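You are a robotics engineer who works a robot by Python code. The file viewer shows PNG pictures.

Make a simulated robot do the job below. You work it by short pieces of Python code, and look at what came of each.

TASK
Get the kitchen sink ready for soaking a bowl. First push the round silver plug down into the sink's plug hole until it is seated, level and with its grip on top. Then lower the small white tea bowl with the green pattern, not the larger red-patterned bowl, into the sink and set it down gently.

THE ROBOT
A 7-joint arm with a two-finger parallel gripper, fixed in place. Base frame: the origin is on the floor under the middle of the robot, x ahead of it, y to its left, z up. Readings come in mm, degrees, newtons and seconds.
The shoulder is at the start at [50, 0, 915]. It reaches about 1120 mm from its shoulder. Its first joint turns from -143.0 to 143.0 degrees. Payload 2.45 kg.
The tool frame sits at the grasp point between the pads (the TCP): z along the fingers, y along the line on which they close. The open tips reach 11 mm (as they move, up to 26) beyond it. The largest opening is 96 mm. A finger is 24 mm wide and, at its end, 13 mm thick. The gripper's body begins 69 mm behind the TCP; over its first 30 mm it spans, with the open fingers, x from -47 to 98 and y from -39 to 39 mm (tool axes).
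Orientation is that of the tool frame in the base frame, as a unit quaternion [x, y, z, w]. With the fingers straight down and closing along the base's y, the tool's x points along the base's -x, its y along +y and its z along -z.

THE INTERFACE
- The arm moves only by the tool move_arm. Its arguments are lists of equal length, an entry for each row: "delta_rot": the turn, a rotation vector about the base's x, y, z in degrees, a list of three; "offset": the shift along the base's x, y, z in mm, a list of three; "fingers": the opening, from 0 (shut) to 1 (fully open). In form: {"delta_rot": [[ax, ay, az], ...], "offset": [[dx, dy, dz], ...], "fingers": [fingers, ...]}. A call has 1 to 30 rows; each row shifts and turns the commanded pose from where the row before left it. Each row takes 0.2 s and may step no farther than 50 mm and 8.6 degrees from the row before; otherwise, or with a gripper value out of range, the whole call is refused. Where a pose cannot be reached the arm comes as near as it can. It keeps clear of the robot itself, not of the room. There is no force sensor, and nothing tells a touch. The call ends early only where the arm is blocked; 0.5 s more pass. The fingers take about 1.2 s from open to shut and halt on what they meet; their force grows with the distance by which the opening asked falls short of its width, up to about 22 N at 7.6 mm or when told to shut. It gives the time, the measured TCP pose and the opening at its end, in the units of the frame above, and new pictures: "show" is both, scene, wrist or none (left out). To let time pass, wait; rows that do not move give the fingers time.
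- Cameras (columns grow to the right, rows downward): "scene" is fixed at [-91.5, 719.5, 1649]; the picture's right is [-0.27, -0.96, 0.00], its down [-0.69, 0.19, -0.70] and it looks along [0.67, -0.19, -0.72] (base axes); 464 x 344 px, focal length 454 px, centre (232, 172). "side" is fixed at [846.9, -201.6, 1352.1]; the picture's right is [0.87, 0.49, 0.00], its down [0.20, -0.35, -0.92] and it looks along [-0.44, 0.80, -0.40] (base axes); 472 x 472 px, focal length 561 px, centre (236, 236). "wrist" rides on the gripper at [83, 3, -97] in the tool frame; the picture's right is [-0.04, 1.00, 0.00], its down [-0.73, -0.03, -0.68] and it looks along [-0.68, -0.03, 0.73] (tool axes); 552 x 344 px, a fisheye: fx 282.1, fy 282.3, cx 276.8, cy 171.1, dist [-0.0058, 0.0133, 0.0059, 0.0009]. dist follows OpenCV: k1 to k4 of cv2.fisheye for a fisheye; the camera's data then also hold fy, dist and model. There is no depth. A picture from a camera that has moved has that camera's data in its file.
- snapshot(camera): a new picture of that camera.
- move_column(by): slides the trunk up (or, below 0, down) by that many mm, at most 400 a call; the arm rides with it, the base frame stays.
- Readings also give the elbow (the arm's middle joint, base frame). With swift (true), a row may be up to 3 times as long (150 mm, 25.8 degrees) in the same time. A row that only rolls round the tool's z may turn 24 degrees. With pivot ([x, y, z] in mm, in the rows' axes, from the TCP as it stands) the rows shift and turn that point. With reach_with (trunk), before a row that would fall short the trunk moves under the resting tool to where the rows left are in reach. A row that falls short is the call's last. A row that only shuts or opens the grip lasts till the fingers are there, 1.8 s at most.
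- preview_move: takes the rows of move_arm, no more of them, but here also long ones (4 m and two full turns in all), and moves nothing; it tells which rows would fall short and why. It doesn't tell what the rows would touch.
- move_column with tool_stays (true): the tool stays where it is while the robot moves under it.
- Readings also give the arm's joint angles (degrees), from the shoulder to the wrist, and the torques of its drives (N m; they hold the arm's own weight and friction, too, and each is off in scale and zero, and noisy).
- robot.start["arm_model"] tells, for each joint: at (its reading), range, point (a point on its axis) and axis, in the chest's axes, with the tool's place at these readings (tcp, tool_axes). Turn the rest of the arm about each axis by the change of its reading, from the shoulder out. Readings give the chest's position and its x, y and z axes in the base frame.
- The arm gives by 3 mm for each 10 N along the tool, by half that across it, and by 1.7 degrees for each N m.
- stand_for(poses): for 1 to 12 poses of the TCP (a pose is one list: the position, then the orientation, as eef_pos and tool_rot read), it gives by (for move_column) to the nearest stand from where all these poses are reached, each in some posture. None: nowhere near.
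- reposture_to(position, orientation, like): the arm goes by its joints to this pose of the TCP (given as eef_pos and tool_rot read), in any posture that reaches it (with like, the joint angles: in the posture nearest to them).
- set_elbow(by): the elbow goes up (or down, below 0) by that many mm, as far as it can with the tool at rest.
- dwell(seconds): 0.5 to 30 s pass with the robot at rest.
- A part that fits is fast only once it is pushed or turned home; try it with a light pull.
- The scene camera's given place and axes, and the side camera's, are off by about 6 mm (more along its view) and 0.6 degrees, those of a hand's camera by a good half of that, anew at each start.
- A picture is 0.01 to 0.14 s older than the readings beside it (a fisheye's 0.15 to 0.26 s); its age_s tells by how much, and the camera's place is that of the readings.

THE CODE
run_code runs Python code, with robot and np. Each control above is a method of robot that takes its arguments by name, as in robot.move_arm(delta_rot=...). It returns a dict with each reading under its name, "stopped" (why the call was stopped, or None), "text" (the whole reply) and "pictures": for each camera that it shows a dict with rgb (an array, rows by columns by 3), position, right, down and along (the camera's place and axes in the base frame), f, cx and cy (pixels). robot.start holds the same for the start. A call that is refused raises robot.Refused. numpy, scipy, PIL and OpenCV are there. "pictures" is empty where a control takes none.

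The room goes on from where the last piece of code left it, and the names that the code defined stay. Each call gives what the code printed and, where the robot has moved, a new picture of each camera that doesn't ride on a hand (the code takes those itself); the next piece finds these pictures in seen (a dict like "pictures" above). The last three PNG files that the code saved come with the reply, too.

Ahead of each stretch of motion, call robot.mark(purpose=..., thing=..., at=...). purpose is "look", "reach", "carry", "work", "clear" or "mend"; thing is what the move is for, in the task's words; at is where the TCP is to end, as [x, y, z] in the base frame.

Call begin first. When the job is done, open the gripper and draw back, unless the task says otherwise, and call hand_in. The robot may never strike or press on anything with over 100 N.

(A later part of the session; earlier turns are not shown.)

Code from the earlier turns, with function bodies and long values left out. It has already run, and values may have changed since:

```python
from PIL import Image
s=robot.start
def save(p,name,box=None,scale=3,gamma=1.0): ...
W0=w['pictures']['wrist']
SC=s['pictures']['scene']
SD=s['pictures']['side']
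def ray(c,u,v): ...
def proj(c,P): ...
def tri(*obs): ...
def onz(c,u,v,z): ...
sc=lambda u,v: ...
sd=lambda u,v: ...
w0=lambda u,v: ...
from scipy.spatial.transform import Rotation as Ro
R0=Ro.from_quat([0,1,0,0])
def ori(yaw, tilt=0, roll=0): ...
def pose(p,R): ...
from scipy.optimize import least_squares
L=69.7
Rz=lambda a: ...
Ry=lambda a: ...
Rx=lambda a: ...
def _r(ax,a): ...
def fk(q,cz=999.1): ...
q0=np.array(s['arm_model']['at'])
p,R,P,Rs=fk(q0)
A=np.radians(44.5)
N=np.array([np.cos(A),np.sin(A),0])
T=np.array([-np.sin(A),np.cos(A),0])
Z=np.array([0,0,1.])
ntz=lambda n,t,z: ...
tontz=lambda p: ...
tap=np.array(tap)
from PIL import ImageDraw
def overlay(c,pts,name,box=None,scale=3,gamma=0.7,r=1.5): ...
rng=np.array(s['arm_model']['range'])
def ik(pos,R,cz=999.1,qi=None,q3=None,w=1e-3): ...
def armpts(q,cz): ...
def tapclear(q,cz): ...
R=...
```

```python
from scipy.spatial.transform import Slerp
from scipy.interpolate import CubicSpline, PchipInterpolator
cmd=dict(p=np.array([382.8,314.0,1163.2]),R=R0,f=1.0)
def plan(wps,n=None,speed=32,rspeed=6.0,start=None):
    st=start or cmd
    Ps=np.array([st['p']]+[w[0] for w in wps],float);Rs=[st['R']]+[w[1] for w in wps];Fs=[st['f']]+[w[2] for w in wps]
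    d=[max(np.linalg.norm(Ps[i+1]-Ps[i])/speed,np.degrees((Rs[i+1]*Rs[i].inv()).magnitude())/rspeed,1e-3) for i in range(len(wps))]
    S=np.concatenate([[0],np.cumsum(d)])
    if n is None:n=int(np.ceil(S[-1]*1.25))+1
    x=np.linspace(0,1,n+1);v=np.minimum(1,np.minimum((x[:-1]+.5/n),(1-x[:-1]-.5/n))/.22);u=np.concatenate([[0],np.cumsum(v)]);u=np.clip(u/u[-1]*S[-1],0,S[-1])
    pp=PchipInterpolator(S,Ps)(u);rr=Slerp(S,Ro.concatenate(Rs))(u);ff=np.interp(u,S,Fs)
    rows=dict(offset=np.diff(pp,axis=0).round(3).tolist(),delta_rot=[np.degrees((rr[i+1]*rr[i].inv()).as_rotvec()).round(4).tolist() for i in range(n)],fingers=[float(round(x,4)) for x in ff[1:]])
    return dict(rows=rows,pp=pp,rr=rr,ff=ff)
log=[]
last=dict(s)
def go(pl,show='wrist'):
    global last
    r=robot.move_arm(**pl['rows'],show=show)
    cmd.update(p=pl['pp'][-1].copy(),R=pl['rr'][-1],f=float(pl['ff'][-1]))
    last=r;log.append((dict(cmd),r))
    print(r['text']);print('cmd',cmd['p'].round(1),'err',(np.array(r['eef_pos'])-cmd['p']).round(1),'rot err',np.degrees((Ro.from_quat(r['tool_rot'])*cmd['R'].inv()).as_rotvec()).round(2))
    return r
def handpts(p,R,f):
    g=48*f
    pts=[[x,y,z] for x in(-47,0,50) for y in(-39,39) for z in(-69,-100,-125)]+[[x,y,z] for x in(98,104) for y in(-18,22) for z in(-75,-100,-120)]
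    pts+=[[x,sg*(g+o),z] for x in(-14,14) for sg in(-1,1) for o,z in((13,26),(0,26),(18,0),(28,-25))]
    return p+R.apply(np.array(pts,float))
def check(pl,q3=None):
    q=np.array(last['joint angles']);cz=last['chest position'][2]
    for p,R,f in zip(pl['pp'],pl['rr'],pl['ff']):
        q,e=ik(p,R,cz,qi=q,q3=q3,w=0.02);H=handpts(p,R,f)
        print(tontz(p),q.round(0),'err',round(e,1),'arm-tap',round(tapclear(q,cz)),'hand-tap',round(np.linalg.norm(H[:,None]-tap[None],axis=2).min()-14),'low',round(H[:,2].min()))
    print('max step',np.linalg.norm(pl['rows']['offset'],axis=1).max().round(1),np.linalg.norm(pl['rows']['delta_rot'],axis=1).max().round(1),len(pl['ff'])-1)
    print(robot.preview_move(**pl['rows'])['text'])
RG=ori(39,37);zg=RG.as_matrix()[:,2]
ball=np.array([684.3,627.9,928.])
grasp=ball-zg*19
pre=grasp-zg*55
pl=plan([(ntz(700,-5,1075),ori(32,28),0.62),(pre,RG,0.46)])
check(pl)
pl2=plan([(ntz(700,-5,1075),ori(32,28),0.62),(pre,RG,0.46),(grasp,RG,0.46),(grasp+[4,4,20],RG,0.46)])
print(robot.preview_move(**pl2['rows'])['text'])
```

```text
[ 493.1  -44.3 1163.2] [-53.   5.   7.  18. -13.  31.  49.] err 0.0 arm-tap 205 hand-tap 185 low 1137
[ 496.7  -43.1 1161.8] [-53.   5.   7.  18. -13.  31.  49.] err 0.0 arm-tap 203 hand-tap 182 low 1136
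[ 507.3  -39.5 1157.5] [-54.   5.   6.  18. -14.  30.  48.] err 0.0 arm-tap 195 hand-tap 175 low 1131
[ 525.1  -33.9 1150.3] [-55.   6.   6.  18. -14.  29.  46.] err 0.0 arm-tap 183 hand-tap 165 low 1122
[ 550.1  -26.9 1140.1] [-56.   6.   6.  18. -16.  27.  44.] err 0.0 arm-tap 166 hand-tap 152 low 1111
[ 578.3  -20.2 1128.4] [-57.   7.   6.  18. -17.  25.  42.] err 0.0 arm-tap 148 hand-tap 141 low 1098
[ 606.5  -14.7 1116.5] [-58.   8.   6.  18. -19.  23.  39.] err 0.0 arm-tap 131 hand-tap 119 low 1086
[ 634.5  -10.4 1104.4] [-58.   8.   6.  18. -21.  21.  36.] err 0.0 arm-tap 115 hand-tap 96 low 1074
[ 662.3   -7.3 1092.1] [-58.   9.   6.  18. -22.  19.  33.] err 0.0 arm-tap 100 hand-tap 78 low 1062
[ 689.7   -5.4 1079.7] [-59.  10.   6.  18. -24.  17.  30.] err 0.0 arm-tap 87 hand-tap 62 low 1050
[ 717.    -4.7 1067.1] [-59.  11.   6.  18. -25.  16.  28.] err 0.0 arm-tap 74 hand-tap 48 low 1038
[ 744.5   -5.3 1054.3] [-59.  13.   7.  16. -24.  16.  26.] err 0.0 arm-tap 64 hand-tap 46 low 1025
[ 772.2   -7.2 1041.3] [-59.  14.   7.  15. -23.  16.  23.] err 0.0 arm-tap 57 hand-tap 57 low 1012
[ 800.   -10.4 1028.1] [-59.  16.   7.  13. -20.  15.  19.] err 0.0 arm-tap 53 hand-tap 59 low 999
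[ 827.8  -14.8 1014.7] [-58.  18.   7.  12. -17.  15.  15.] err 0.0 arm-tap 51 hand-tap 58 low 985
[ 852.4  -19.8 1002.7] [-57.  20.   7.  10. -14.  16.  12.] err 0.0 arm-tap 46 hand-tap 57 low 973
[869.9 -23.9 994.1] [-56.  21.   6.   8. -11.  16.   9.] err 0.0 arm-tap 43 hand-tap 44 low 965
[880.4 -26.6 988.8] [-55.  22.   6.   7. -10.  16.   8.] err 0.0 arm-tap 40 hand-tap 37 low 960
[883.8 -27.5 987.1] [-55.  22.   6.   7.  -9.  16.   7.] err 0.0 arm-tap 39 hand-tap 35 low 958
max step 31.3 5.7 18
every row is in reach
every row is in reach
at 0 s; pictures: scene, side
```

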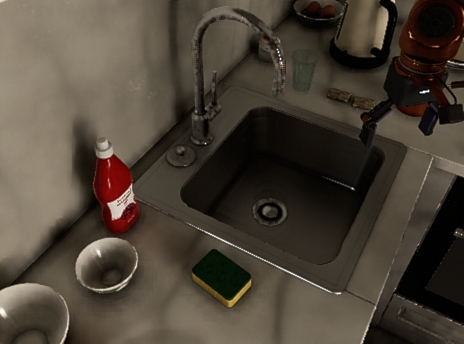

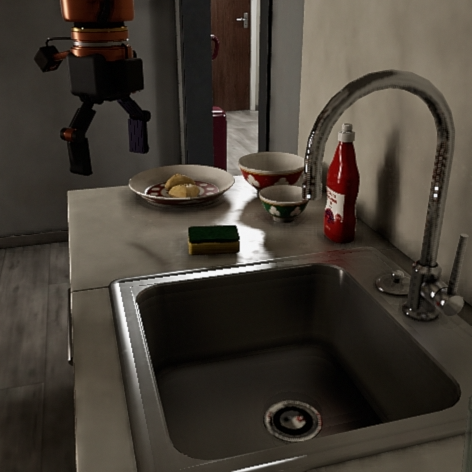

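```python
robot.mark(purpose='reach',thing='round silver plug',at=grasp.round(1).tolist())
pl=plan([(ntz(690,-6,1078),ori(30,27),0.62),(ntz(810,-12,1022),RG,0.46)])
r=go(pl);W1=r['pictures']['wrist']
print(fk(np.array(r['joint angles']),r['chest position'][2])[0], tapclear(np.array(r['joint angles']),r['chest position'][2]))
overlay(W1,[([ball],'red')],'a.png',scale=2.5,r=2)
```

```text
time: 3.5
eef_pos: [586.1, 558.9, 1022.6]
tool_rot: [-0.315, 0.895, 0.106, 0.299]
finger_gap: 44.5
joint angles: [-55.4, 15.9, 5.5, 14.7, -18.1, 12.4, 16.8]
joint torques: [0.64, -20.32, -2.2, -6.75, -0.22, -0.7, 0.08]
elbow: [325.8, 304.0, 1311.0]
joints allow a turn about the tool's z of: [160.0, -190.0]
trunk travel left (down, up): [-575.0, 65.0]
chest position: [0.4, 0.3, 999.1]
chest axes: [[1.0, 0.0, -0.0001], [0.0, 1.0, -0.0003], [0.0001, 0.0003, 1.0]]
cmd [ 586.1  559.2 1022. ] err [-0.  -0.3  0.6] rot err [ 0.04  0.07 -0.19]
[ 585.33122752  560.10601487 1021.11906203] 51.15436685527749
at 4 s; pictures: scene, side, a.png
```

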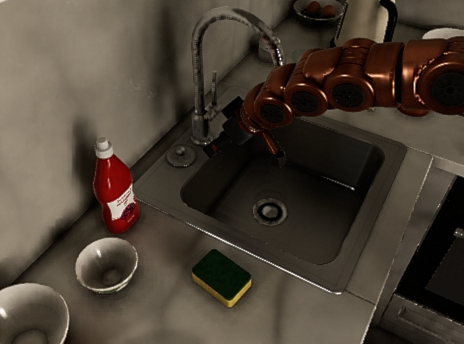

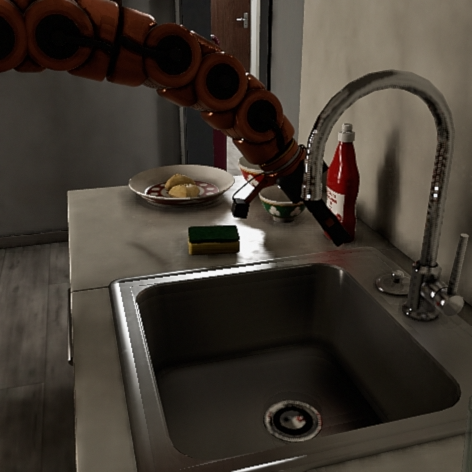

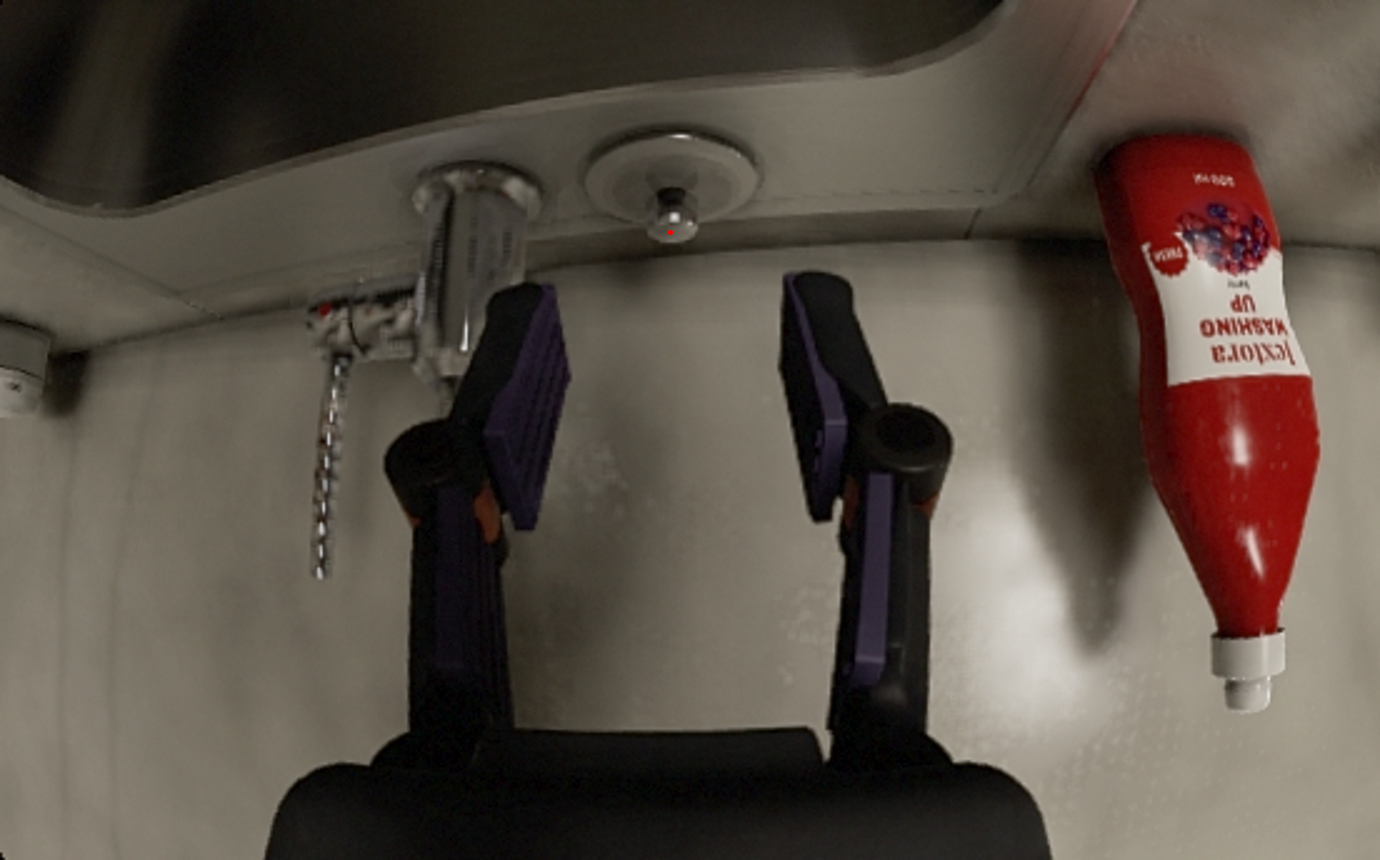

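```python
W1=robot.snapshot(camera='wrist')['pictures']['wrist'];S1=dict(seen);r1=r
print({k:v for k,v in W1.items() if k!='rgb'})
save(W1,'a.png',box=(180,40,360,220),scale=6,gamma=0.55)
save(S1['side'],'b.png',box=(220,130,420,310),scale=6,gamma=0.55)
save(S1['scene'],'c.png',box=(150,80,310,190),scale=7,gamma=0.55)
```

```text
{'position': array([ 485.7,  484.5, 1048.7]), 'right': array([-0.6018,  0.7982,  0.0247]), 'down': array([0.1584, 0.089 , 0.9834]), 'along': array([ 0.7828,  0.5957, -0.1801]), 'f': 282.1, 'cx': 276.8, 'cy': 171.1, 'fy': 282.3, 'dist': array([-0.0058,  0.0133,  0.0059,  0.0009]), 'model': 'fisheye', 'age_s': 0.214}
at 4 s; pictures: a.png, b.png, c.png
```

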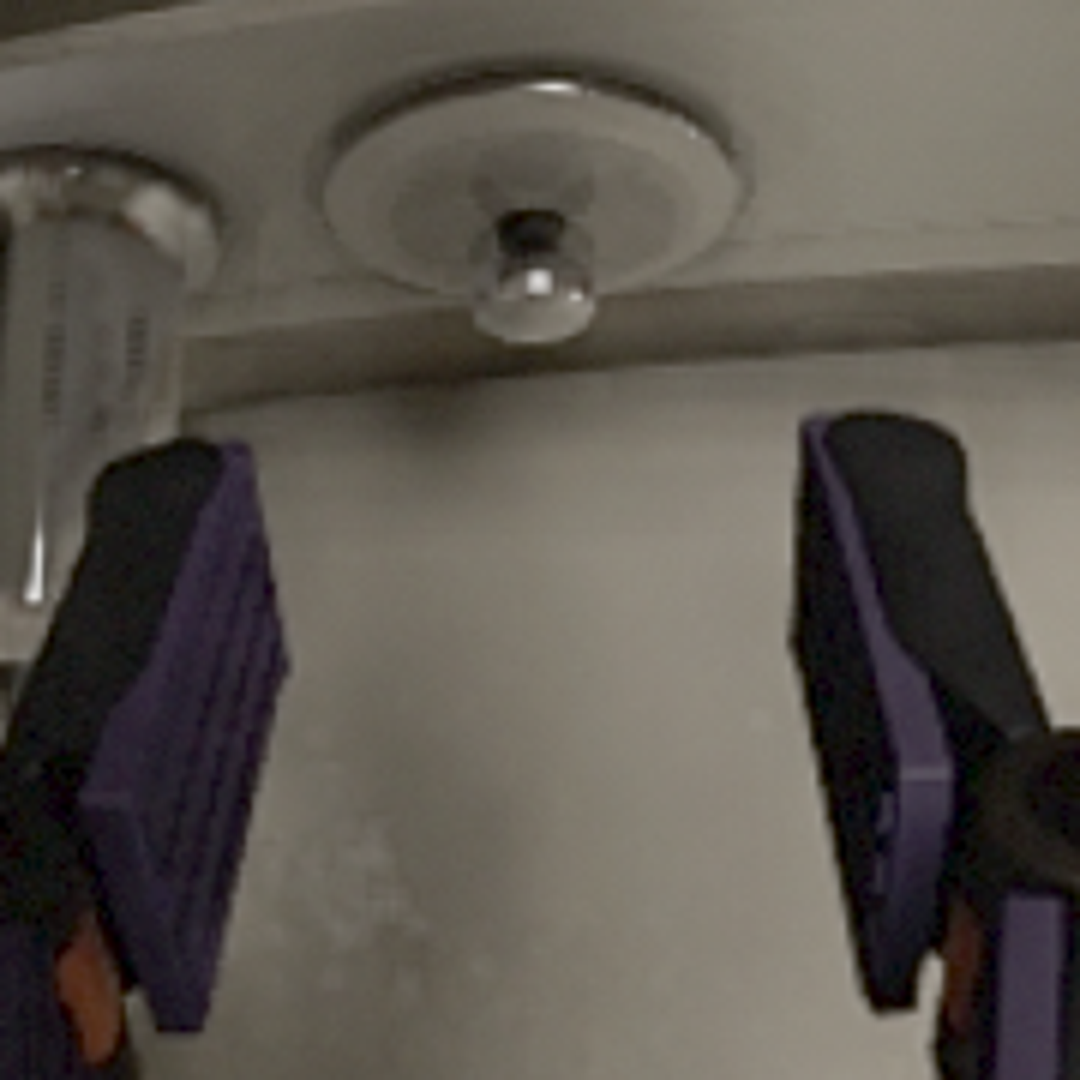

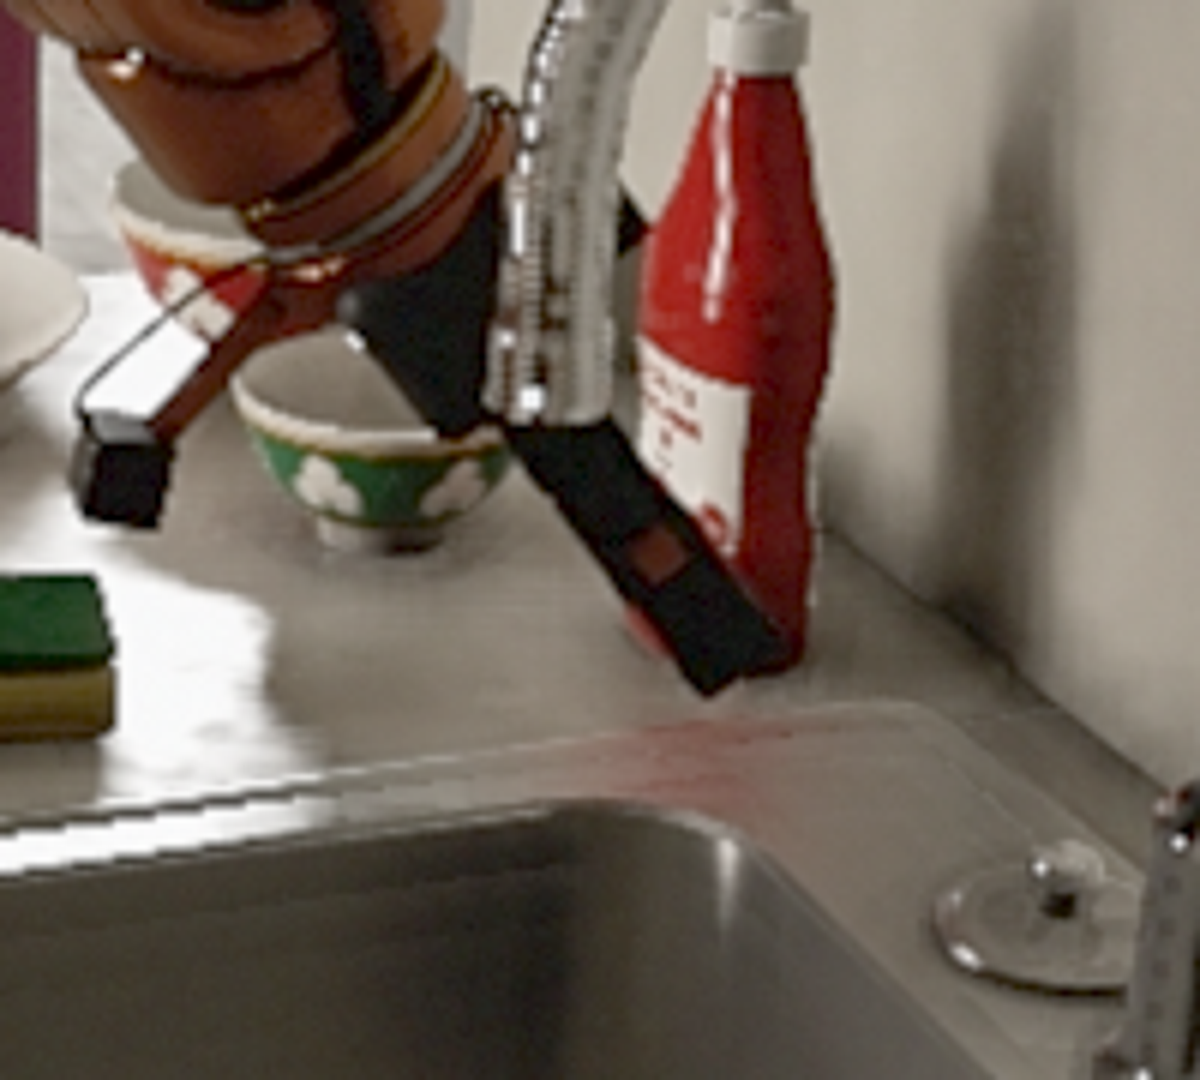

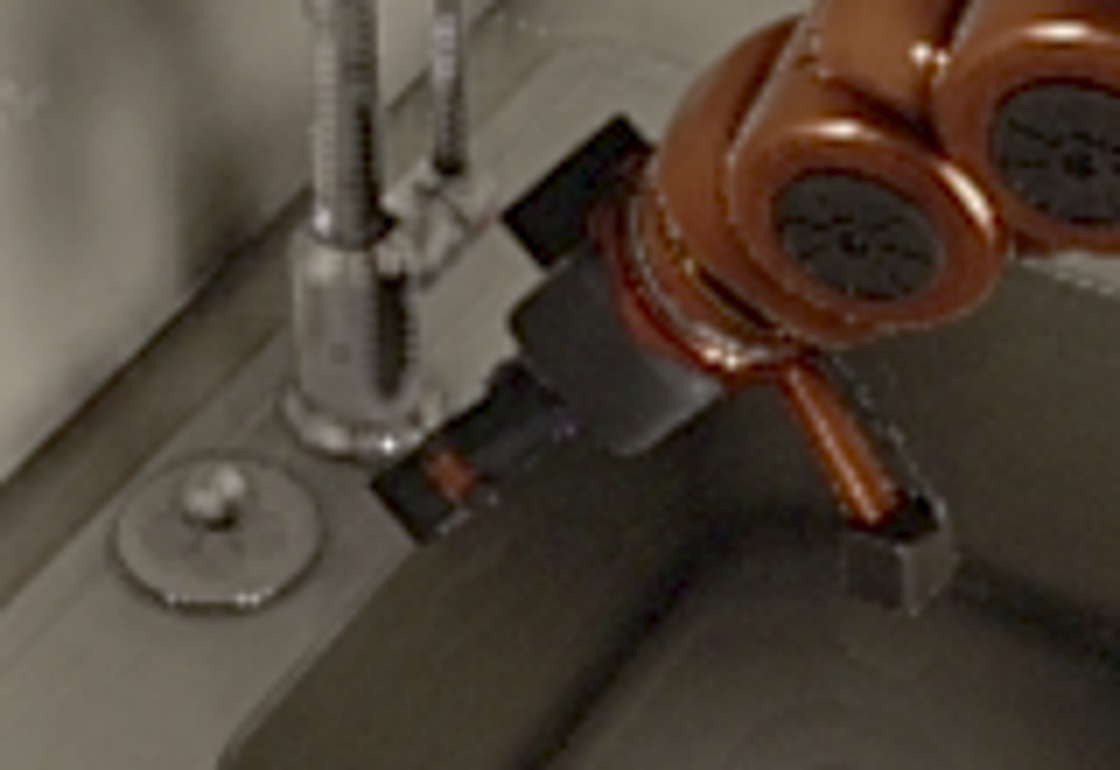

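```python
def toolpose(r):return np.array(r['eef_pos'],float),Ro.from_quat(r['tool_rot'])
# nominal wrist camera in tool frame
def camtool(W,r):
    p,R=toolpose(r);Ri=R.inv();return Ri.apply(W['position']-p),Ri.apply(np.array([W['right'],W['down'],W['along']]))
print(camtool(W0,s),camtool(W1,r1),sep='\n')
cpos,cax=camtool(W1,r1);cpos=(cpos+camtool(W0,s)[0])/2
def adj(c,d):
    c=dict(c);R=Ro.from_rotvec(np.radians(d[3:6]));c['position']=c['position']+d[:3]
    for k in('right','down','along'):c[k]=R.apply(c[k])
    return c
def wcam(p,R,d,W=None):
    c=dict(W or W0);ax=R.apply(Ro.from_rotvec(np.radians(d[3:6])).apply(cax))
    c.update(position=p+R.apply(cpos+d[:3]),right=ax[0],down=ax[1],along=ax[2]);return c
poses={0:(np.array([382.6,313.9,1163.2]),R0),1:((toolpose(r1)[0]+log[0][0]['p'])/2,log[0][0]['R'])}
gaps={0:95.9,1:44.5}
# observations: (camera, pose index, point, u, v, sigma)
cw=lambda u,v:(180+u/6,40+v/6)
OB=[]
for key,uv in {(1,-1,0):(248,443),(-1,-1,0):(290,660),(1,-1,1):(128,797),(-1,-1,1):(203,1030),(1,1,0):(803,420),(-1,1,0):(790,640),(1,1,1):(900,772),(-1,1,1):(872,1008)}.items():OB.append(('w',1,('pad',)+key,*cw(*uv),0.8))
for key,uv in {(1,-1,0):(413,336),(-1,-1,0):(442,425),(1,-1,1):(327,506),(-1,-1,1):(379,593),(1,1,0):(931,312),(-1,1,0):(911,402),(1,1,1):(1014,487),(-1,1,1):(976,580)}.items():OB.append(('w',0,('pad',)+key,uv[0]/2.5,uv[1]/2.5,1.0))
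OB+=[('sd',1,('out',1,-1),220+708/6,130+698/6,1.0),('sc',1,('out',-1,1),150+370/7,80+487/7,1.0),('sc',1,('out',1,1),150+420/7,80+546/7,1.0)]
OB+=[('sd',0,('pad',1,1,0),325/2.5,379/2.5,1.),('sd',0,('pad',-1,1,0),362/2.5,383/2.5,1.),('sd',0,('pad',1,1,1),321/2.5,297/2.5,1.),('sd',0,('out',1,-1),176/2.5,431/2.5,1.2),('sd',0,('out',-1,-1),222/2.5,439/2.5,1.2)]
OB+=[('sc',0,('pad',1,-1,0),1279/3,405/3,1.2),('sc',0,('pad',-1,-1,0),1256/3,379/3,1.2)]
OB+=[('w',1,'ball',*cw(535,281),.4),('sd',0,'ball',360+460/12,250+310/12,.5),('sc',0,'ball',150+432/14,120+422/14,.5)]
OB+=[('w',0,'drain',300+460/14,70+468/14,.6),('sd',0,'drain',255+535/14,385+500/14,.6),('sc',0,'drain',245+500/20,185+540/20,.5)]
OB+=[('w',1,'lever',320/2.5,572/2.5,1.),('sd',0,'lever',1161/2.5,590/2.5,1.),('sc',0,'lever',644/3,215/3,1.)]
OB+=[('w',1,'btop',1248/2.5,706/2.5,1.5),('sd',0,'btop',867/2.5,312/2.5,1.),('sc',0,'btop',307/3,418/3,1.)]
OB+=[('sd',0,'seam',178/2.5,728/2.5,1.),('sc',0,'seam',1122/3,912/3,1.)]
OB+=[('w',0,'corner',309/2.5,333/2.5,1.),('sc',0,'corner',1298/3,470/3,1.)]
LM=dict(ball=ball.copy(),drain=np.array([593,428,742.]),lever=np.array([782,519,1060.]),btop=np.array([532,778,1127.]),seam=np.array([223,368,901.]),corner=np.array([531,51,900.]))
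def BA(verbose=True):
    global CAL
    names=list(LM);pk=list(poses)
    def unpack(x):
        o=dict(sc=x[:6],sd=x[6:12],w=x[12:18],hw=x[18],pl=x[19]);i=20
        o['tip']={k:x[i+j] for j,k in enumerate(pk)};i+=len(pk)
        o['dp']={k:x[i+6*j:i+6*j+6] for j,k in enumerate(pk)};i+=6*len(pk)
        o['lm']={k:x[i+3*j:i+3*j+3] for j,k in enumerate(names)};return o
    def res(x):
        o=unpack(x);e=[]
        PP={k:(poses[k][0]+o['dp'][k][:3],Ro.from_rotvec(np.radians(o['dp'][k][3:]))*poses[k][1]) for k in pk}
        C={('w',k):wcam(*PP[k],o['w']) for k in pk};csc=adj(SC,o['sc']);csd=adj(SD,o['sd'])
        for c,k,pt,u,v,sg in OB:
            cam=C['w',k] if c=='w' else csc if c=='sc' else csd
            if isinstance(pt,str):X=o['lm'][pt]
            elif pt[0]=='pad':X=PP[k][0]+PP[k][1].apply([pt[1]*o['hw'],pt[2]*gaps[k]/2,o['tip'][k]-pt[3]*o['pl']])
            else:X=PP[k][0]+PP[k][1].apply([pt[1]*11.5,pt[2]*(gaps[k]/2+11.5),o['tip'][k]-1.5])
            e+=list((proj(cam,X)[0]-[u,v])/sg)
        for c,a,b in(('sc',5,.45),('sd',5,.45),('w',2.5,.3)):e+=list(o[c][:3]/a)+list(o[c][3:]/b)
        e+=[(o['hw']-12)/.5]
        for k in pk:
            e+=[(o['tip'][k]-(11 if gaps[k]>90 else 25))/(.7 if gaps[k]>90 else 2)]+list(o['dp'][k][:3]/.5)+list(o['dp'][k][3:]/.12)
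        return np.array(e)
    x0=np.concatenate([np.zeros(18),[12,40],[11 if gaps[k]>90 else 25 for k in pk],np.zeros(6*len(pk))]+[LM[k] for k in names])
    r=least_squares(res,x0,loss='soft_l1',f_scale=1.5);o=unpack(r.x);CAL=o
    if verbose:
        for k in('sc','sd','w','hw','pl'):print(k,np.round(o[k],2))
        print({k:round(v,1) for k,v in o['tip'].items()});print({k:v.round(1).tolist() for k,v in o['lm'].items()})
        print([(b[0],b[1],b[2],r.fun[2*i:2*i+2].round(1).tolist()) for i,b in enumerate(OB) if np.abs(r.fun[2*i:2*i+2]).max()>1.3])
    return o
o=BA()
```

```text
(array([ 81.80462799,   4.00462799, -97.77200926]), array([[-0.03920212,  0.99919788, -0.00202   ],
       [-0.73595447, -0.03025447, -0.67647029],
       [-0.6759284 , -0.0249284 ,  0.73650466]]))
(array([ 84.06082585,   4.97664192, -95.94655071]), array([[-3.89997856e-02,  9.99187451e-01,  1.55648839e-04],
       [-7.34670216e-01, -2.85650190e-02, -6.77887036e-01],
       [-6.77287538e-01, -2.65998988e-02,  7.35285234e-01]]))
sc [ 2.2   1.29 -0.38 -0.13  0.35  0.52]
sd [-4.81 -3.17 -0.24 -0.1  -0.16 -0.29]
w [-4.05  1.68  5.07 -0.54  0.1   0.02]
hw 11.07
pl 42.26
{0: np.float64(10.5), 1: np.float64(24.5)}
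{'ball': [684.7, 634.4, 921.1], 'drain': [593.9, 433.0, 736.9], 'lever': [781.7, 527.3, 1054.5], 'btop': [531.1, 783.7, 1122.6], 'seam': [223.8, 368.0, 897.8], 'corner': [530.1, 61.4, 903.4]}
[('w', 1, ('pad', 1, -1, 1), [4.1, 0.7]), ('w', 1, ('pad', -1, -1, 1), [2.8, 0.3]), ('w', 1, ('pad', 1, 1, 1), [-3.5, 0.5]), ('w', 1, ('pad', -1, 1, 1), [-3.5, 0.9]), ('w', 0, ('pad', 1, -1, 0), [-1.8, -1.0]), ('w', 0, ('pad', -1, 1, 0), [1.7, 1.3]), ('sd', 0, ('out', -1, -1), [-1.7, -0.7])]
at 4 s; pictures: none, as the robot has not moved
```

```python
ball=np.array([684.7,633.5,922.]);grasp=ball-zg*18
pre=grasp-zg*28+Z*6
pl=plan([(pre,RG,0.40)],speed=24)
check(pl)
r2=go(pl,show='none');W2=robot.snapshot(camera='wrist')['pictures']['wrist']
print(tapclear(np.array(r2['joint angles']),r2['chest position'][2]))
save(W2,'a.png',box=(180,40,360,220),scale=6,gamma=0.55)
```

```text
[ 810.  -12. 1022.] [-55.  16.   6.  15. -18.  12.  17.] err 0.0 arm-tap 50 hand-tap 56 low 993
[ 815.5  -12.8 1018.7] [-55.  16.   6.  14. -18.  12.  16.] err 0.0 arm-tap 50 hand-tap 56 low 989
[ 832.   -15.1 1008.7] [-55.  18.   6.  13. -16.  13.  14.] err 0.0 arm-tap 49 hand-tap 56 low 980
[848.9 -17.5 998.5] [-55.  19.   5.  11. -14.  14.  12.] err 0.0 arm-tap 47 hand-tap 62 low 969
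[865.9 -19.9 988.3] [-54.  20.   5.  10. -11.  15.  10.] err 0.0 arm-tap 46 hand-tap 51 low 959
[882.8 -22.3 978. ] [-53.  22.   4.   8.  -9.  16.   9.] err 0.0 arm-tap 44 hand-tap 42 low 949
[899.3 -24.6 968.1] [-52.  24.   4.   5.  -7.  17.   8.] err 0.0 arm-tap 42 hand-tap 37 low 939
[904.8 -25.4 964.7] [-51.  25.   3.   4.  -7.  18.   8.] err 0.0 arm-tap 42 hand-tap 33 low 936
max step 19.9 0.0 7
every row is in reach
time: 5.9
eef_pos: [663.4, 617.6, 967.1]
tool_rot: [-0.316, 0.894, 0.104, 0.299]
finger_gap: 38.3
joint angles: [-58.9, 25.3, 8.2, 2.8, -6.9, 18.6, 4.6]
joint torques: [0.53, -21.83, -1.55, -5.4, 0.09, -0.95, 0.01]
elbow: [376.4, 365.9, 1190.4]
joints allow a turn about the tool's z of: [170.0, -190.0]
trunk travel left (down, up): [-575.0, 65.0]
chest position: [-1.3, 0.3, 1002.3]
chest axes: [[1.0, 0.0, -0.0001], [0.0, 1.0, -0.0003], [0.0001, 0.0003, 1.0]]
cmd [663.2 616.1 964.7] err [0.2 1.5 2.4] rot err [-0.18 -0.05 -0.12]
44.18460694242394
at 6 s; pictures: scene, side, a.png
```

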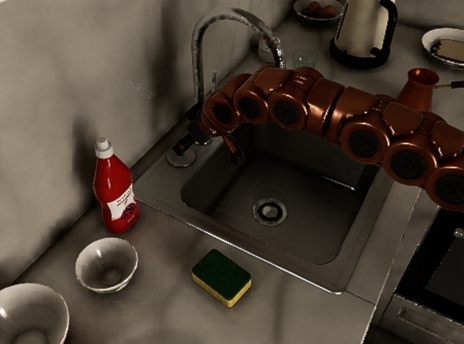

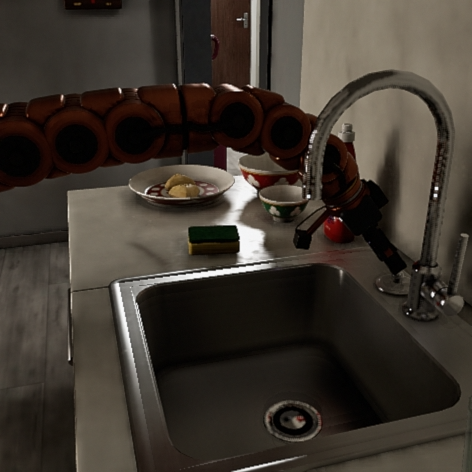

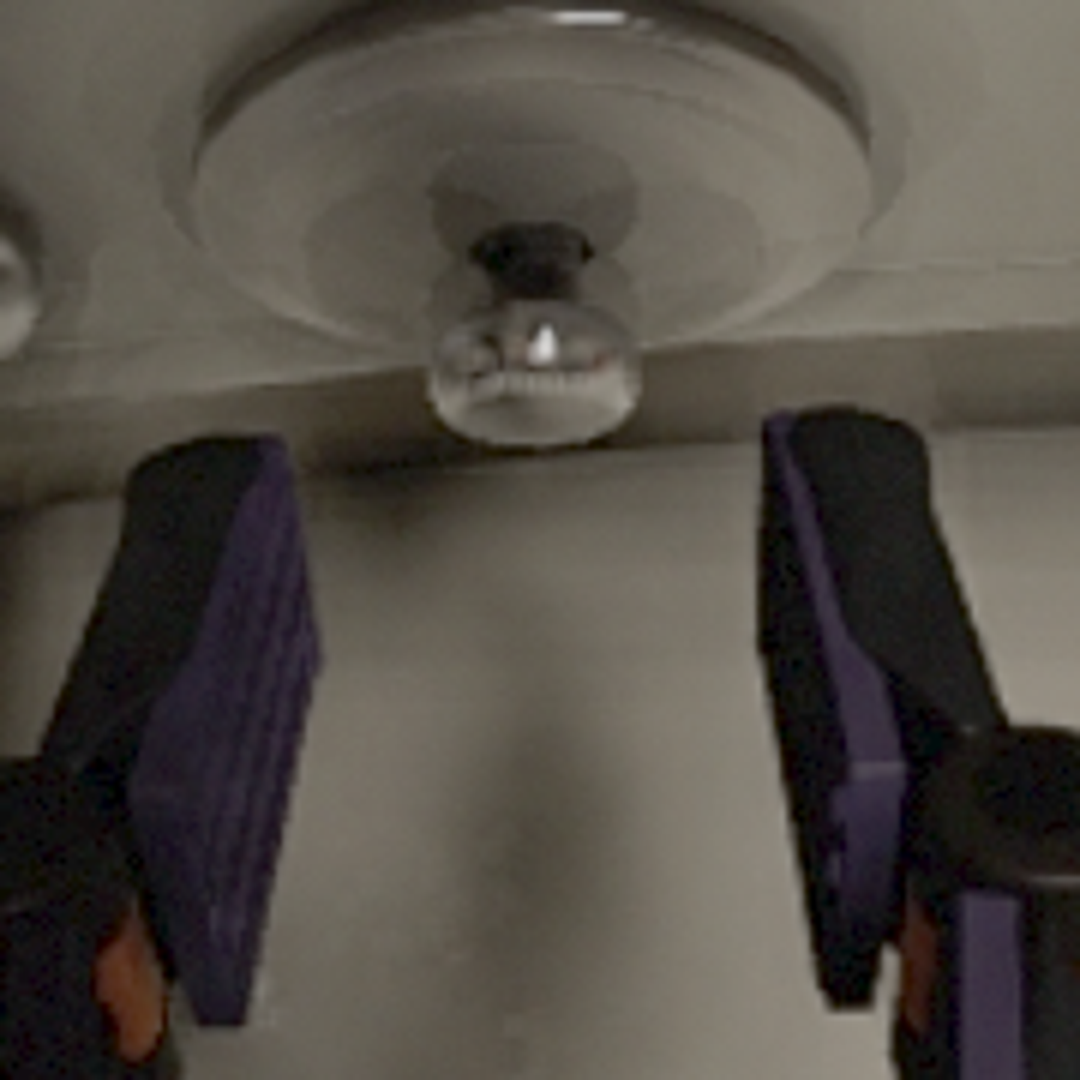

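```python
S2=dict(seen)
save(W2,'a.png',box=(200,25,340,125),scale=9,gamma=0.5)
save(S2['side'],'b.png',box=(360,230,440,310),scale=12,gamma=0.5)
save(S2['scene'],'c.png',box=(155,115,225,180),scale=14,gamma=0.5)
```

```text
at 6 s; pictures: a.png, b.png, c.png
```

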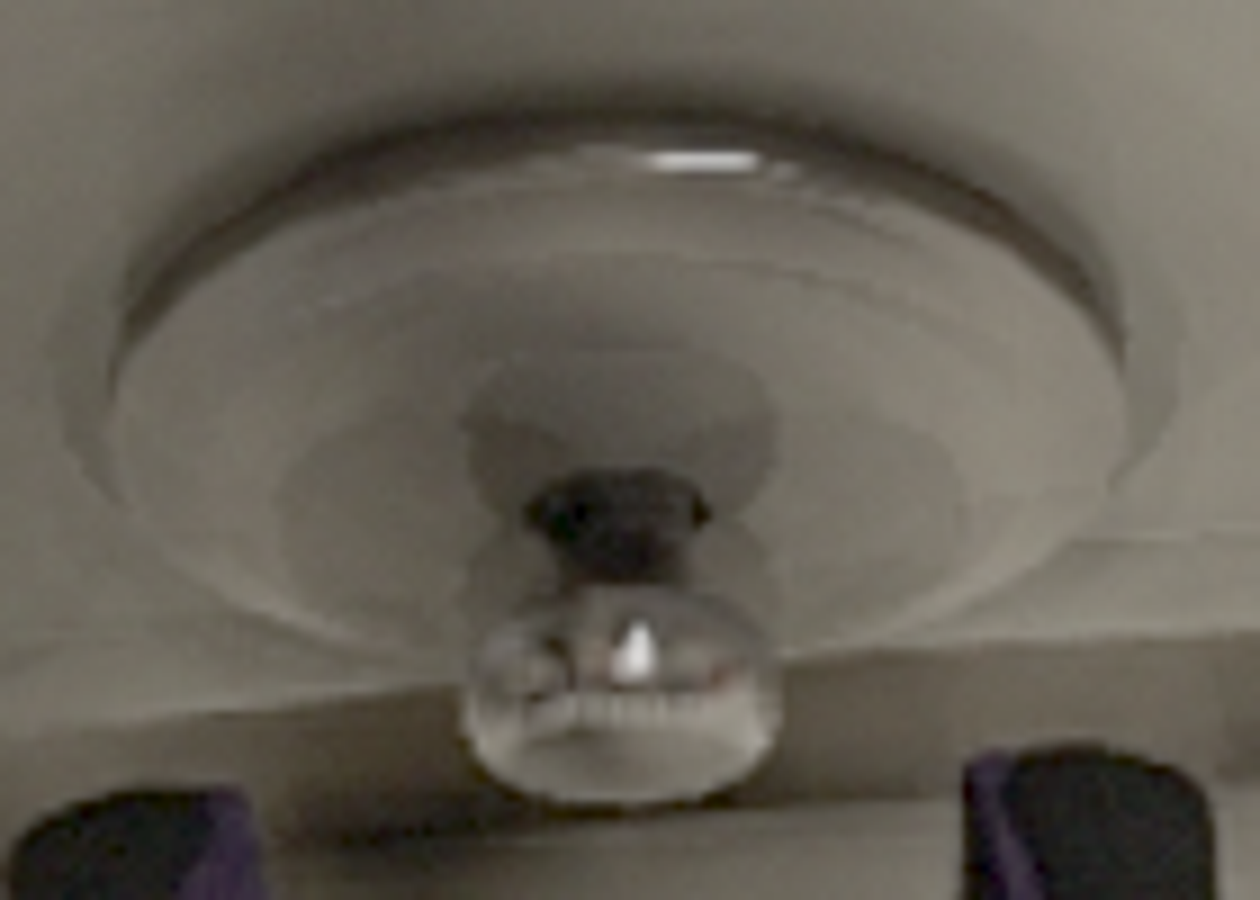

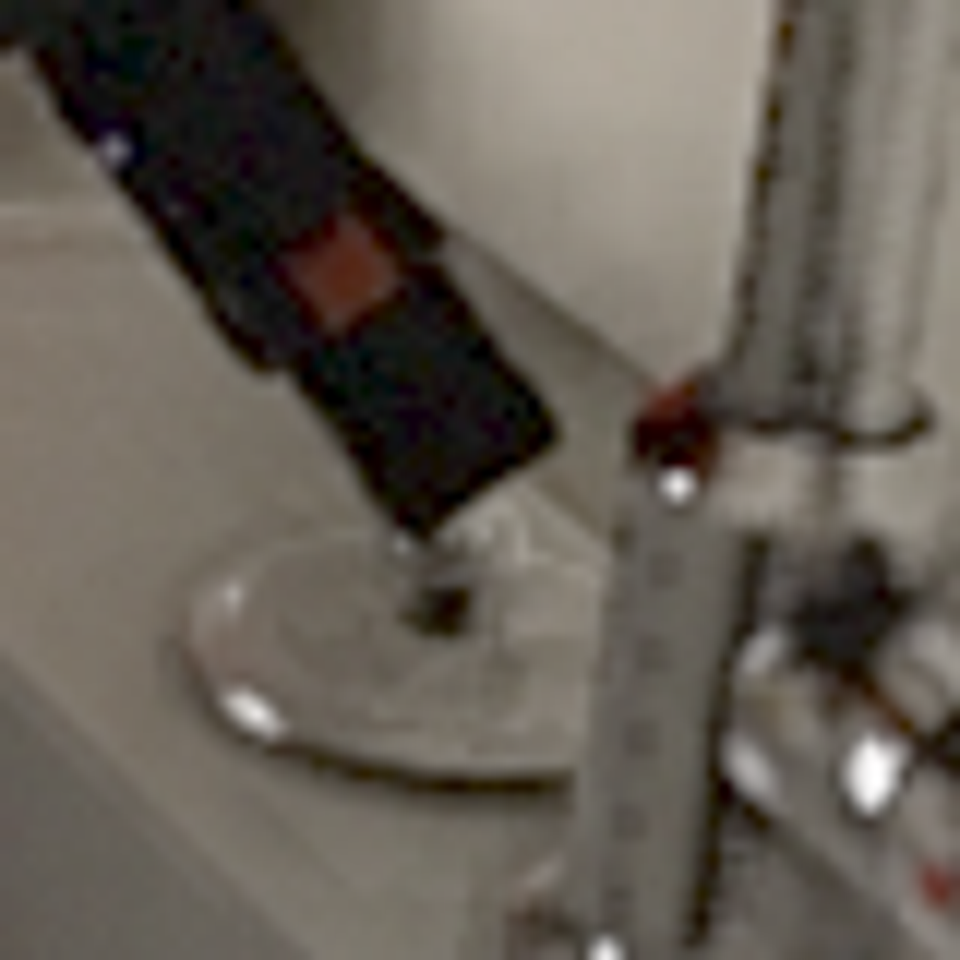

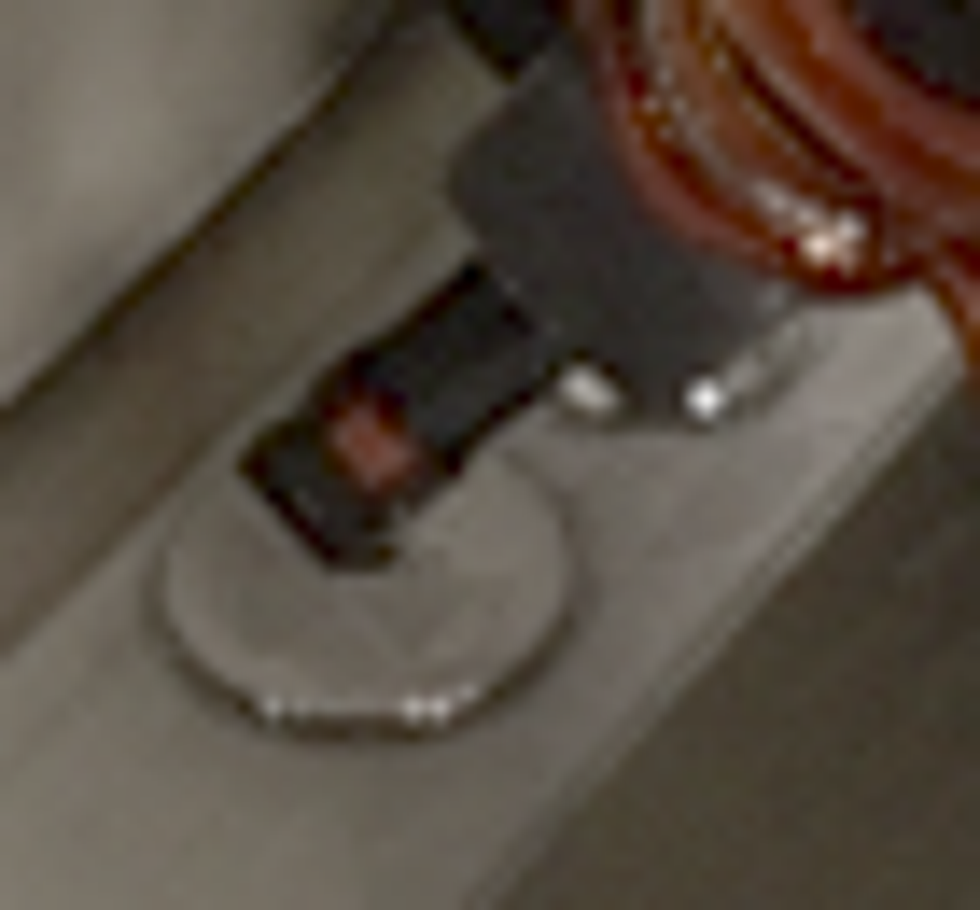

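```python
cpos=np.array([83,3.5,-97.])
def campose(W):
    ax=np.array([W['right'],W['down'],W['along']]);R=Ro.from_matrix(ax.T@np.linalg.inv(cax.T));return W['position']-R.apply(cpos),R
def bestpose(r,W):
    p,R=toolpose(r);p2,R2=campose(W);return (p+p2)/2,Ro.concatenate([R,R2]).mean()
print(toolpose(r2)[0],campose(W2)[0])
poses[2]=bestpose(r2,W2);gaps[2]=38.3
OB=[b for b in OB if b[2]!='ball']
OB+=[('w',1,'ball',*cw(535,297),.4),('w',2,'ball',200+622/9,25+697/9,.4),('sd',0,'ball',360+458/12,250+294/12,.5),('sc',0,'ball',150+432/14,120+411/14,.5)]
for key,uv in {(1,-1,0):(287,440),(-1,-1,0):(325,655),(1,-1,1):(172,797),(-1,-1,1):(246,1025),(1,1,0):(764,420),(-1,1,0):(756,640),(1,1,1):(850,768),(-1,1,1):(828,1005)}.items():OB.append(('w',2,('pad',)+key,*cw(*uv),0.8))
OB+=[('sd',2,('out',1,-1),360+420/12,230+540/12,.7),('sd',2,('out',-1,-1),360+560/12,230+435/12,.7),('sc',2,('out',-1,1),155+238/14,115+465/14,.7),('sc',2,('out',1,1),155+335/14,115+572/14,.7)]
CI=[]
def addc(c,k,name,org,scl,pts,sg=.5):
    for u,v in pts:CI.append((c,k,name,org[0]+u/scl,org[1]+v/scl,sg))
addc('w',2,'disc',(200,25),9,[(113,410),(150,325),(250,240),(400,175),(620,140),(850,175),(1000,245),(1100,335),(1127,420),(1100,505),(1000,585),(860,645),(380,660),(240,605),(140,510)],1.)
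addc('w',1,'disc',(180,40),6,[(323,195),(360,135),(440,95),(540,80),(640,100),(715,145),(742,190),(715,235),(640,280),(420,290),(350,245)],.8)
addc('sc',0,'disc',(150,120),14,[(232,510),(280,400),(400,358),(560,378),(640,490),(600,590),(440,648),(300,610)],.7)
addc('sd',0,'disc',(360,250),12,[(190,390),(240,310),(340,285),(560,320),(230,470),(350,520),(500,535)],.7)
CIR=dict(disc=np.array([684,633,906,35.]))
def circ(c,n=120):
    a=np.linspace(0,2*np.pi,n,endpoint=False);return c[:3]+c[3]*np.stack([np.cos(a),np.sin(a),0*a],1)
def cdist(cam,c,uv):
    q=proj(cam,circ(c,240));i=np.argmin(((q[None]-uv[:,None])**2).sum(2),1);t=q[(i+1)%240]-q[i-1];t/=np.linalg.norm(t,axis=1)[:,None];d=uv-q[i];return d[:,0]*t[:,1]-d[:,1]*t[:,0]
def BA(verbose=True):
    global CAL
    names=list(LM);pk=list(poses);cn=list(CIR)
    groups={}
    for c,k,nm,u,v,sg in CI:groups.setdefault((c,k,nm),[]).append((u,v,sg))
    groups={k:np.array(v) for k,v in groups.items()}
    def unpack(x):
        o=dict(sc=x[:6],sd=x[6:12],w=x[12:18],hw=x[18],pl=x[19],by=x[20],ty=x[21]);i=22
        o['tip']={k:x[i+j] for j,k in enumerate(pk)};i+=len(pk)
        o['dp']={k:x[i+6*j:i+6*j+6] for j,k in enumerate(pk)};i+=6*len(pk)
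        o['lm']={k:x[i+3*j:i+3*j+3] for j,k in enumerate(names)};i+=3*len(names)
        o['ci']={k:x[i+4*j:i+4*j+4] for j,k in enumerate(cn)};return o
    def res(x):
        o=unpack(x);e=[]
        PP={k:(poses[k][0]+o['dp'][k][:3],Ro.from_rotvec(np.radians(o['dp'][k][3:]))*poses[k][1]) for k in pk}
        C={('w',k):wcam(*PP[k],o['w']) for k in pk};csc=adj(SC,o['sc']);csd=adj(SD,o['sd'])
        gc=lambda c,k:C['w',k] if c=='w' else csc if c=='sc' else csd
        for c,k,pt,u,v,sg in OB:
            if isinstance(pt,str):X=o['lm'][pt]
            elif pt[0]=='pad':X=PP[k][0]+PP[k][1].apply([pt[1]*o['hw'],pt[2]*(gaps[k]/2+(o['by'] if pt[3] else o['ty'])),o['tip'][k]-pt[3]*o['pl']])
            else:X=PP[k][0]+PP[k][1].apply([pt[1]*11.5,pt[2]*(gaps[k]/2+11.5),o['tip'][k]-1.])
            e+=list((proj(gc(c,k),X)[0]-[u,v])/sg)
        for (c,k,nm),g in groups.items():e+=list(cdist(gc(c,k),o['ci'][nm],g[:,:2])/g[:,2])
        e+=list((o['ci']['disc'][:2]-o['lm']['ball'][:2])/.2)
        for c,a,b in(('sc',5,.45),('sd',5,.45),('w',2.5,.3)):e+=list(o[c][:3]/a)+list(o[c][3:]/b)
        e+=[(o['hw']-12)/.7,o['by']/1.5,o['ty']/.7]
        for k in pk:
            e+=[(o['tip'][k]-(11 if gaps[k]>90 else 25))/(.7 if gaps[k]>90 else 1.5)]+list(o['dp'][k][:3]/.5)+list(o['dp'][k][3:]/.12)
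        return np.array(e)
    x0=np.concatenate([np.zeros(18),[12,40,0,0],[11 if gaps[k]>90 else 25 for k in pk],np.zeros(6*len(pk))]+[LM[k] for k in names]+[CIR[k] for k in cn])
    r=least_squares(res,x0,loss='soft_l1',f_scale=1.5,diff_step=None,x_scale='jac');o=unpack(r.x);CAL=o
    if verbose:
        for k in('sc','sd','w','hw','pl','by','ty'):print(k,np.round(o[k],2))
        print({k:round(float(v),1) for k,v in o['tip'].items()});print({k:v.round(1).tolist() for k,v in o['lm'].items()});print({k:v.round(1).tolist() for k,v in o['ci'].items()});print({k:v.round(1).tolist() for k,v in o['dp'].items()})
        print([(b[0],b[1],b[2],r.fun[2*i:2*i+2].round(1).tolist()) for i,b in enumerate(OB) if np.abs(r.fun[2*i:2*i+2]).max()>1.3])
        print(r.fun[2*len(OB):2*len(OB)+len(CI)].round(1))
    return o
o=BA()
p2=poses[2][0]+o['dp'][2][:3]
print('knob in tool',poses[2][1].inv().apply(o['lm']['ball']-p2))
c2=wcam(p2,Ro.from_rotvec(np.radians(o['dp'][2][3:]))*poses[2][1],o['w'],W2)
print('stem base',[onz(c2,200+620/9,25+512/9,z) for z in(905,907,909,911)])
```

```text
[663.4 617.6 967.1] [663.15886814 617.0378496  966.30418906]
sc [ 0.9   3.28 -0.1  -0.16  0.25  0.4 ]
sd [-2.86 -3.52 -0.45 -0.03 -0.16 -0.2 ]
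w [-0.95  3.15  2.6  -0.46 -0.13  0.1 ]
hw 11.46
pl 42.87
by 2.02
ty 0.52
{0: 10.5, 1: 25.1, 2: 25.3}
{'ball': [684.9, 634.5, 924.3], 'drain': [594.7, 432.9, 737.4], 'lever': [782.6, 525.6, 1056.1], 'btop': [529.6, 784.3, 1124.5], 'seam': [223.6, 368.3, 897.5], 'corner': [534.6, 54.3, 897.5]}
{'disc': [684.9, 634.5, 906.2, 34.5]}
{0: [0.2, 0.0, 0.1, 0.1, -0.1, 0.0], 1: [0.0, 0.3, 0.4, 0.0, -0.0, 0.0], 2: [-0.2, -0.4, -0.6, -0.1, 0.0, 0.0]}
[('w', 0, ('pad', -1, 1, 0), [-0.1, 2.1]), ('sd', 0, ('out', -1, -1), [-1.9, -0.4])]
[ 1.3  0.8  0.2 -0.6 -1.3 -0.3  0.9  1.1  0.7 -0.2 -0.3 -1.  -1.5 -0.6
  1.1  0.1 -0.2 -1.  -1.5 -0.1  1.  -0.1  0.7 -0.4 -1.7  0.4  0.1 -0.9
  0.   0.2  0.3 -1.2 -1.1 -0.1  0.4 -0.5 -0.8  0.  -1.8 -1.2 -0.2]
knob in tool [ 2.73992848  0.09085174 50.23122266]
stem base [array([693.3, 640.8, 905. ]), array([690.3, 638.6, 907. ]), array([687.3, 636.4, 909. ]), array([684.4, 634.2, 911. ])]
at 6 s; pictures: none, as the robot has not moved
```

```python
knob=o['lm']['ball'].copy()
grasp=knob-RG.apply([2.5,0,18.5])-np.array([0,0.4,0.5])
print(grasp)
robot.mark(purpose='reach',thing='round silver plug',at=grasp.round(1).tolist())
pl=plan([(grasp,RG,0.32)],n=5)
print(robot.preview_move(**pl['rows'])['text'])
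r3=go(pl,show='none');W3=robot.snapshot(camera='wrist')['pictures']['wrist']
p3,R3=bestpose(r3,W3);print(p3-grasp,'knob in tool',R3.inv().apply(knob-p3))
c3=wcam(p3,R3,CAL['w'],W3)
overlay(c3,[([knob],'red'),(circ(CAL['ci']['disc'],60),'yellow')],'a.png',box=(190,70,350,220),scale=7,gamma=0.5)
save(robot.snapshot(camera='side')['pictures']['side'],'b.png',box=(360,230,440,310),scale=12,gamma=0.5)
```

```text
[677.78525738 628.31537979 940.10952061]
every row is in reach
time: 8.0
eef_pos: [677.8, 629.2, 941.7]
tool_rot: [-0.316, 0.894, 0.106, 0.298]
finger_gap: 30.8
joint angles: [-56.2, 28.9, 6.6, -1.7, -3.5, 21.2, 4.3]
joint torques: [0.16, -23.07, 0.14, -6.26, 0.0, -0.89, 0.06]
elbow: [385.8, 374.2, 1135.6]
joints allow a turn about the tool's z of: [170.0, -180.0]
trunk travel left (down, up): [-575.0, 65.0]
chest position: [-1.3, 0.3, 1002.3]
chest axes: [[1.0, 0.0, 0.0], [0.0, 1.0, -0.0003], [0.0, 0.0003, 1.0]]
cmd [677.8 628.3 940.1] err [0.  0.9 1.6] rot err [-0.01  0.13 -0.04]
[0.12023857 0.74679333 1.41781733] knob in tool [ 3.28122586 -0.18991443 19.04892847]
at 8 s; pictures: scene, side, a.png, b.png
```

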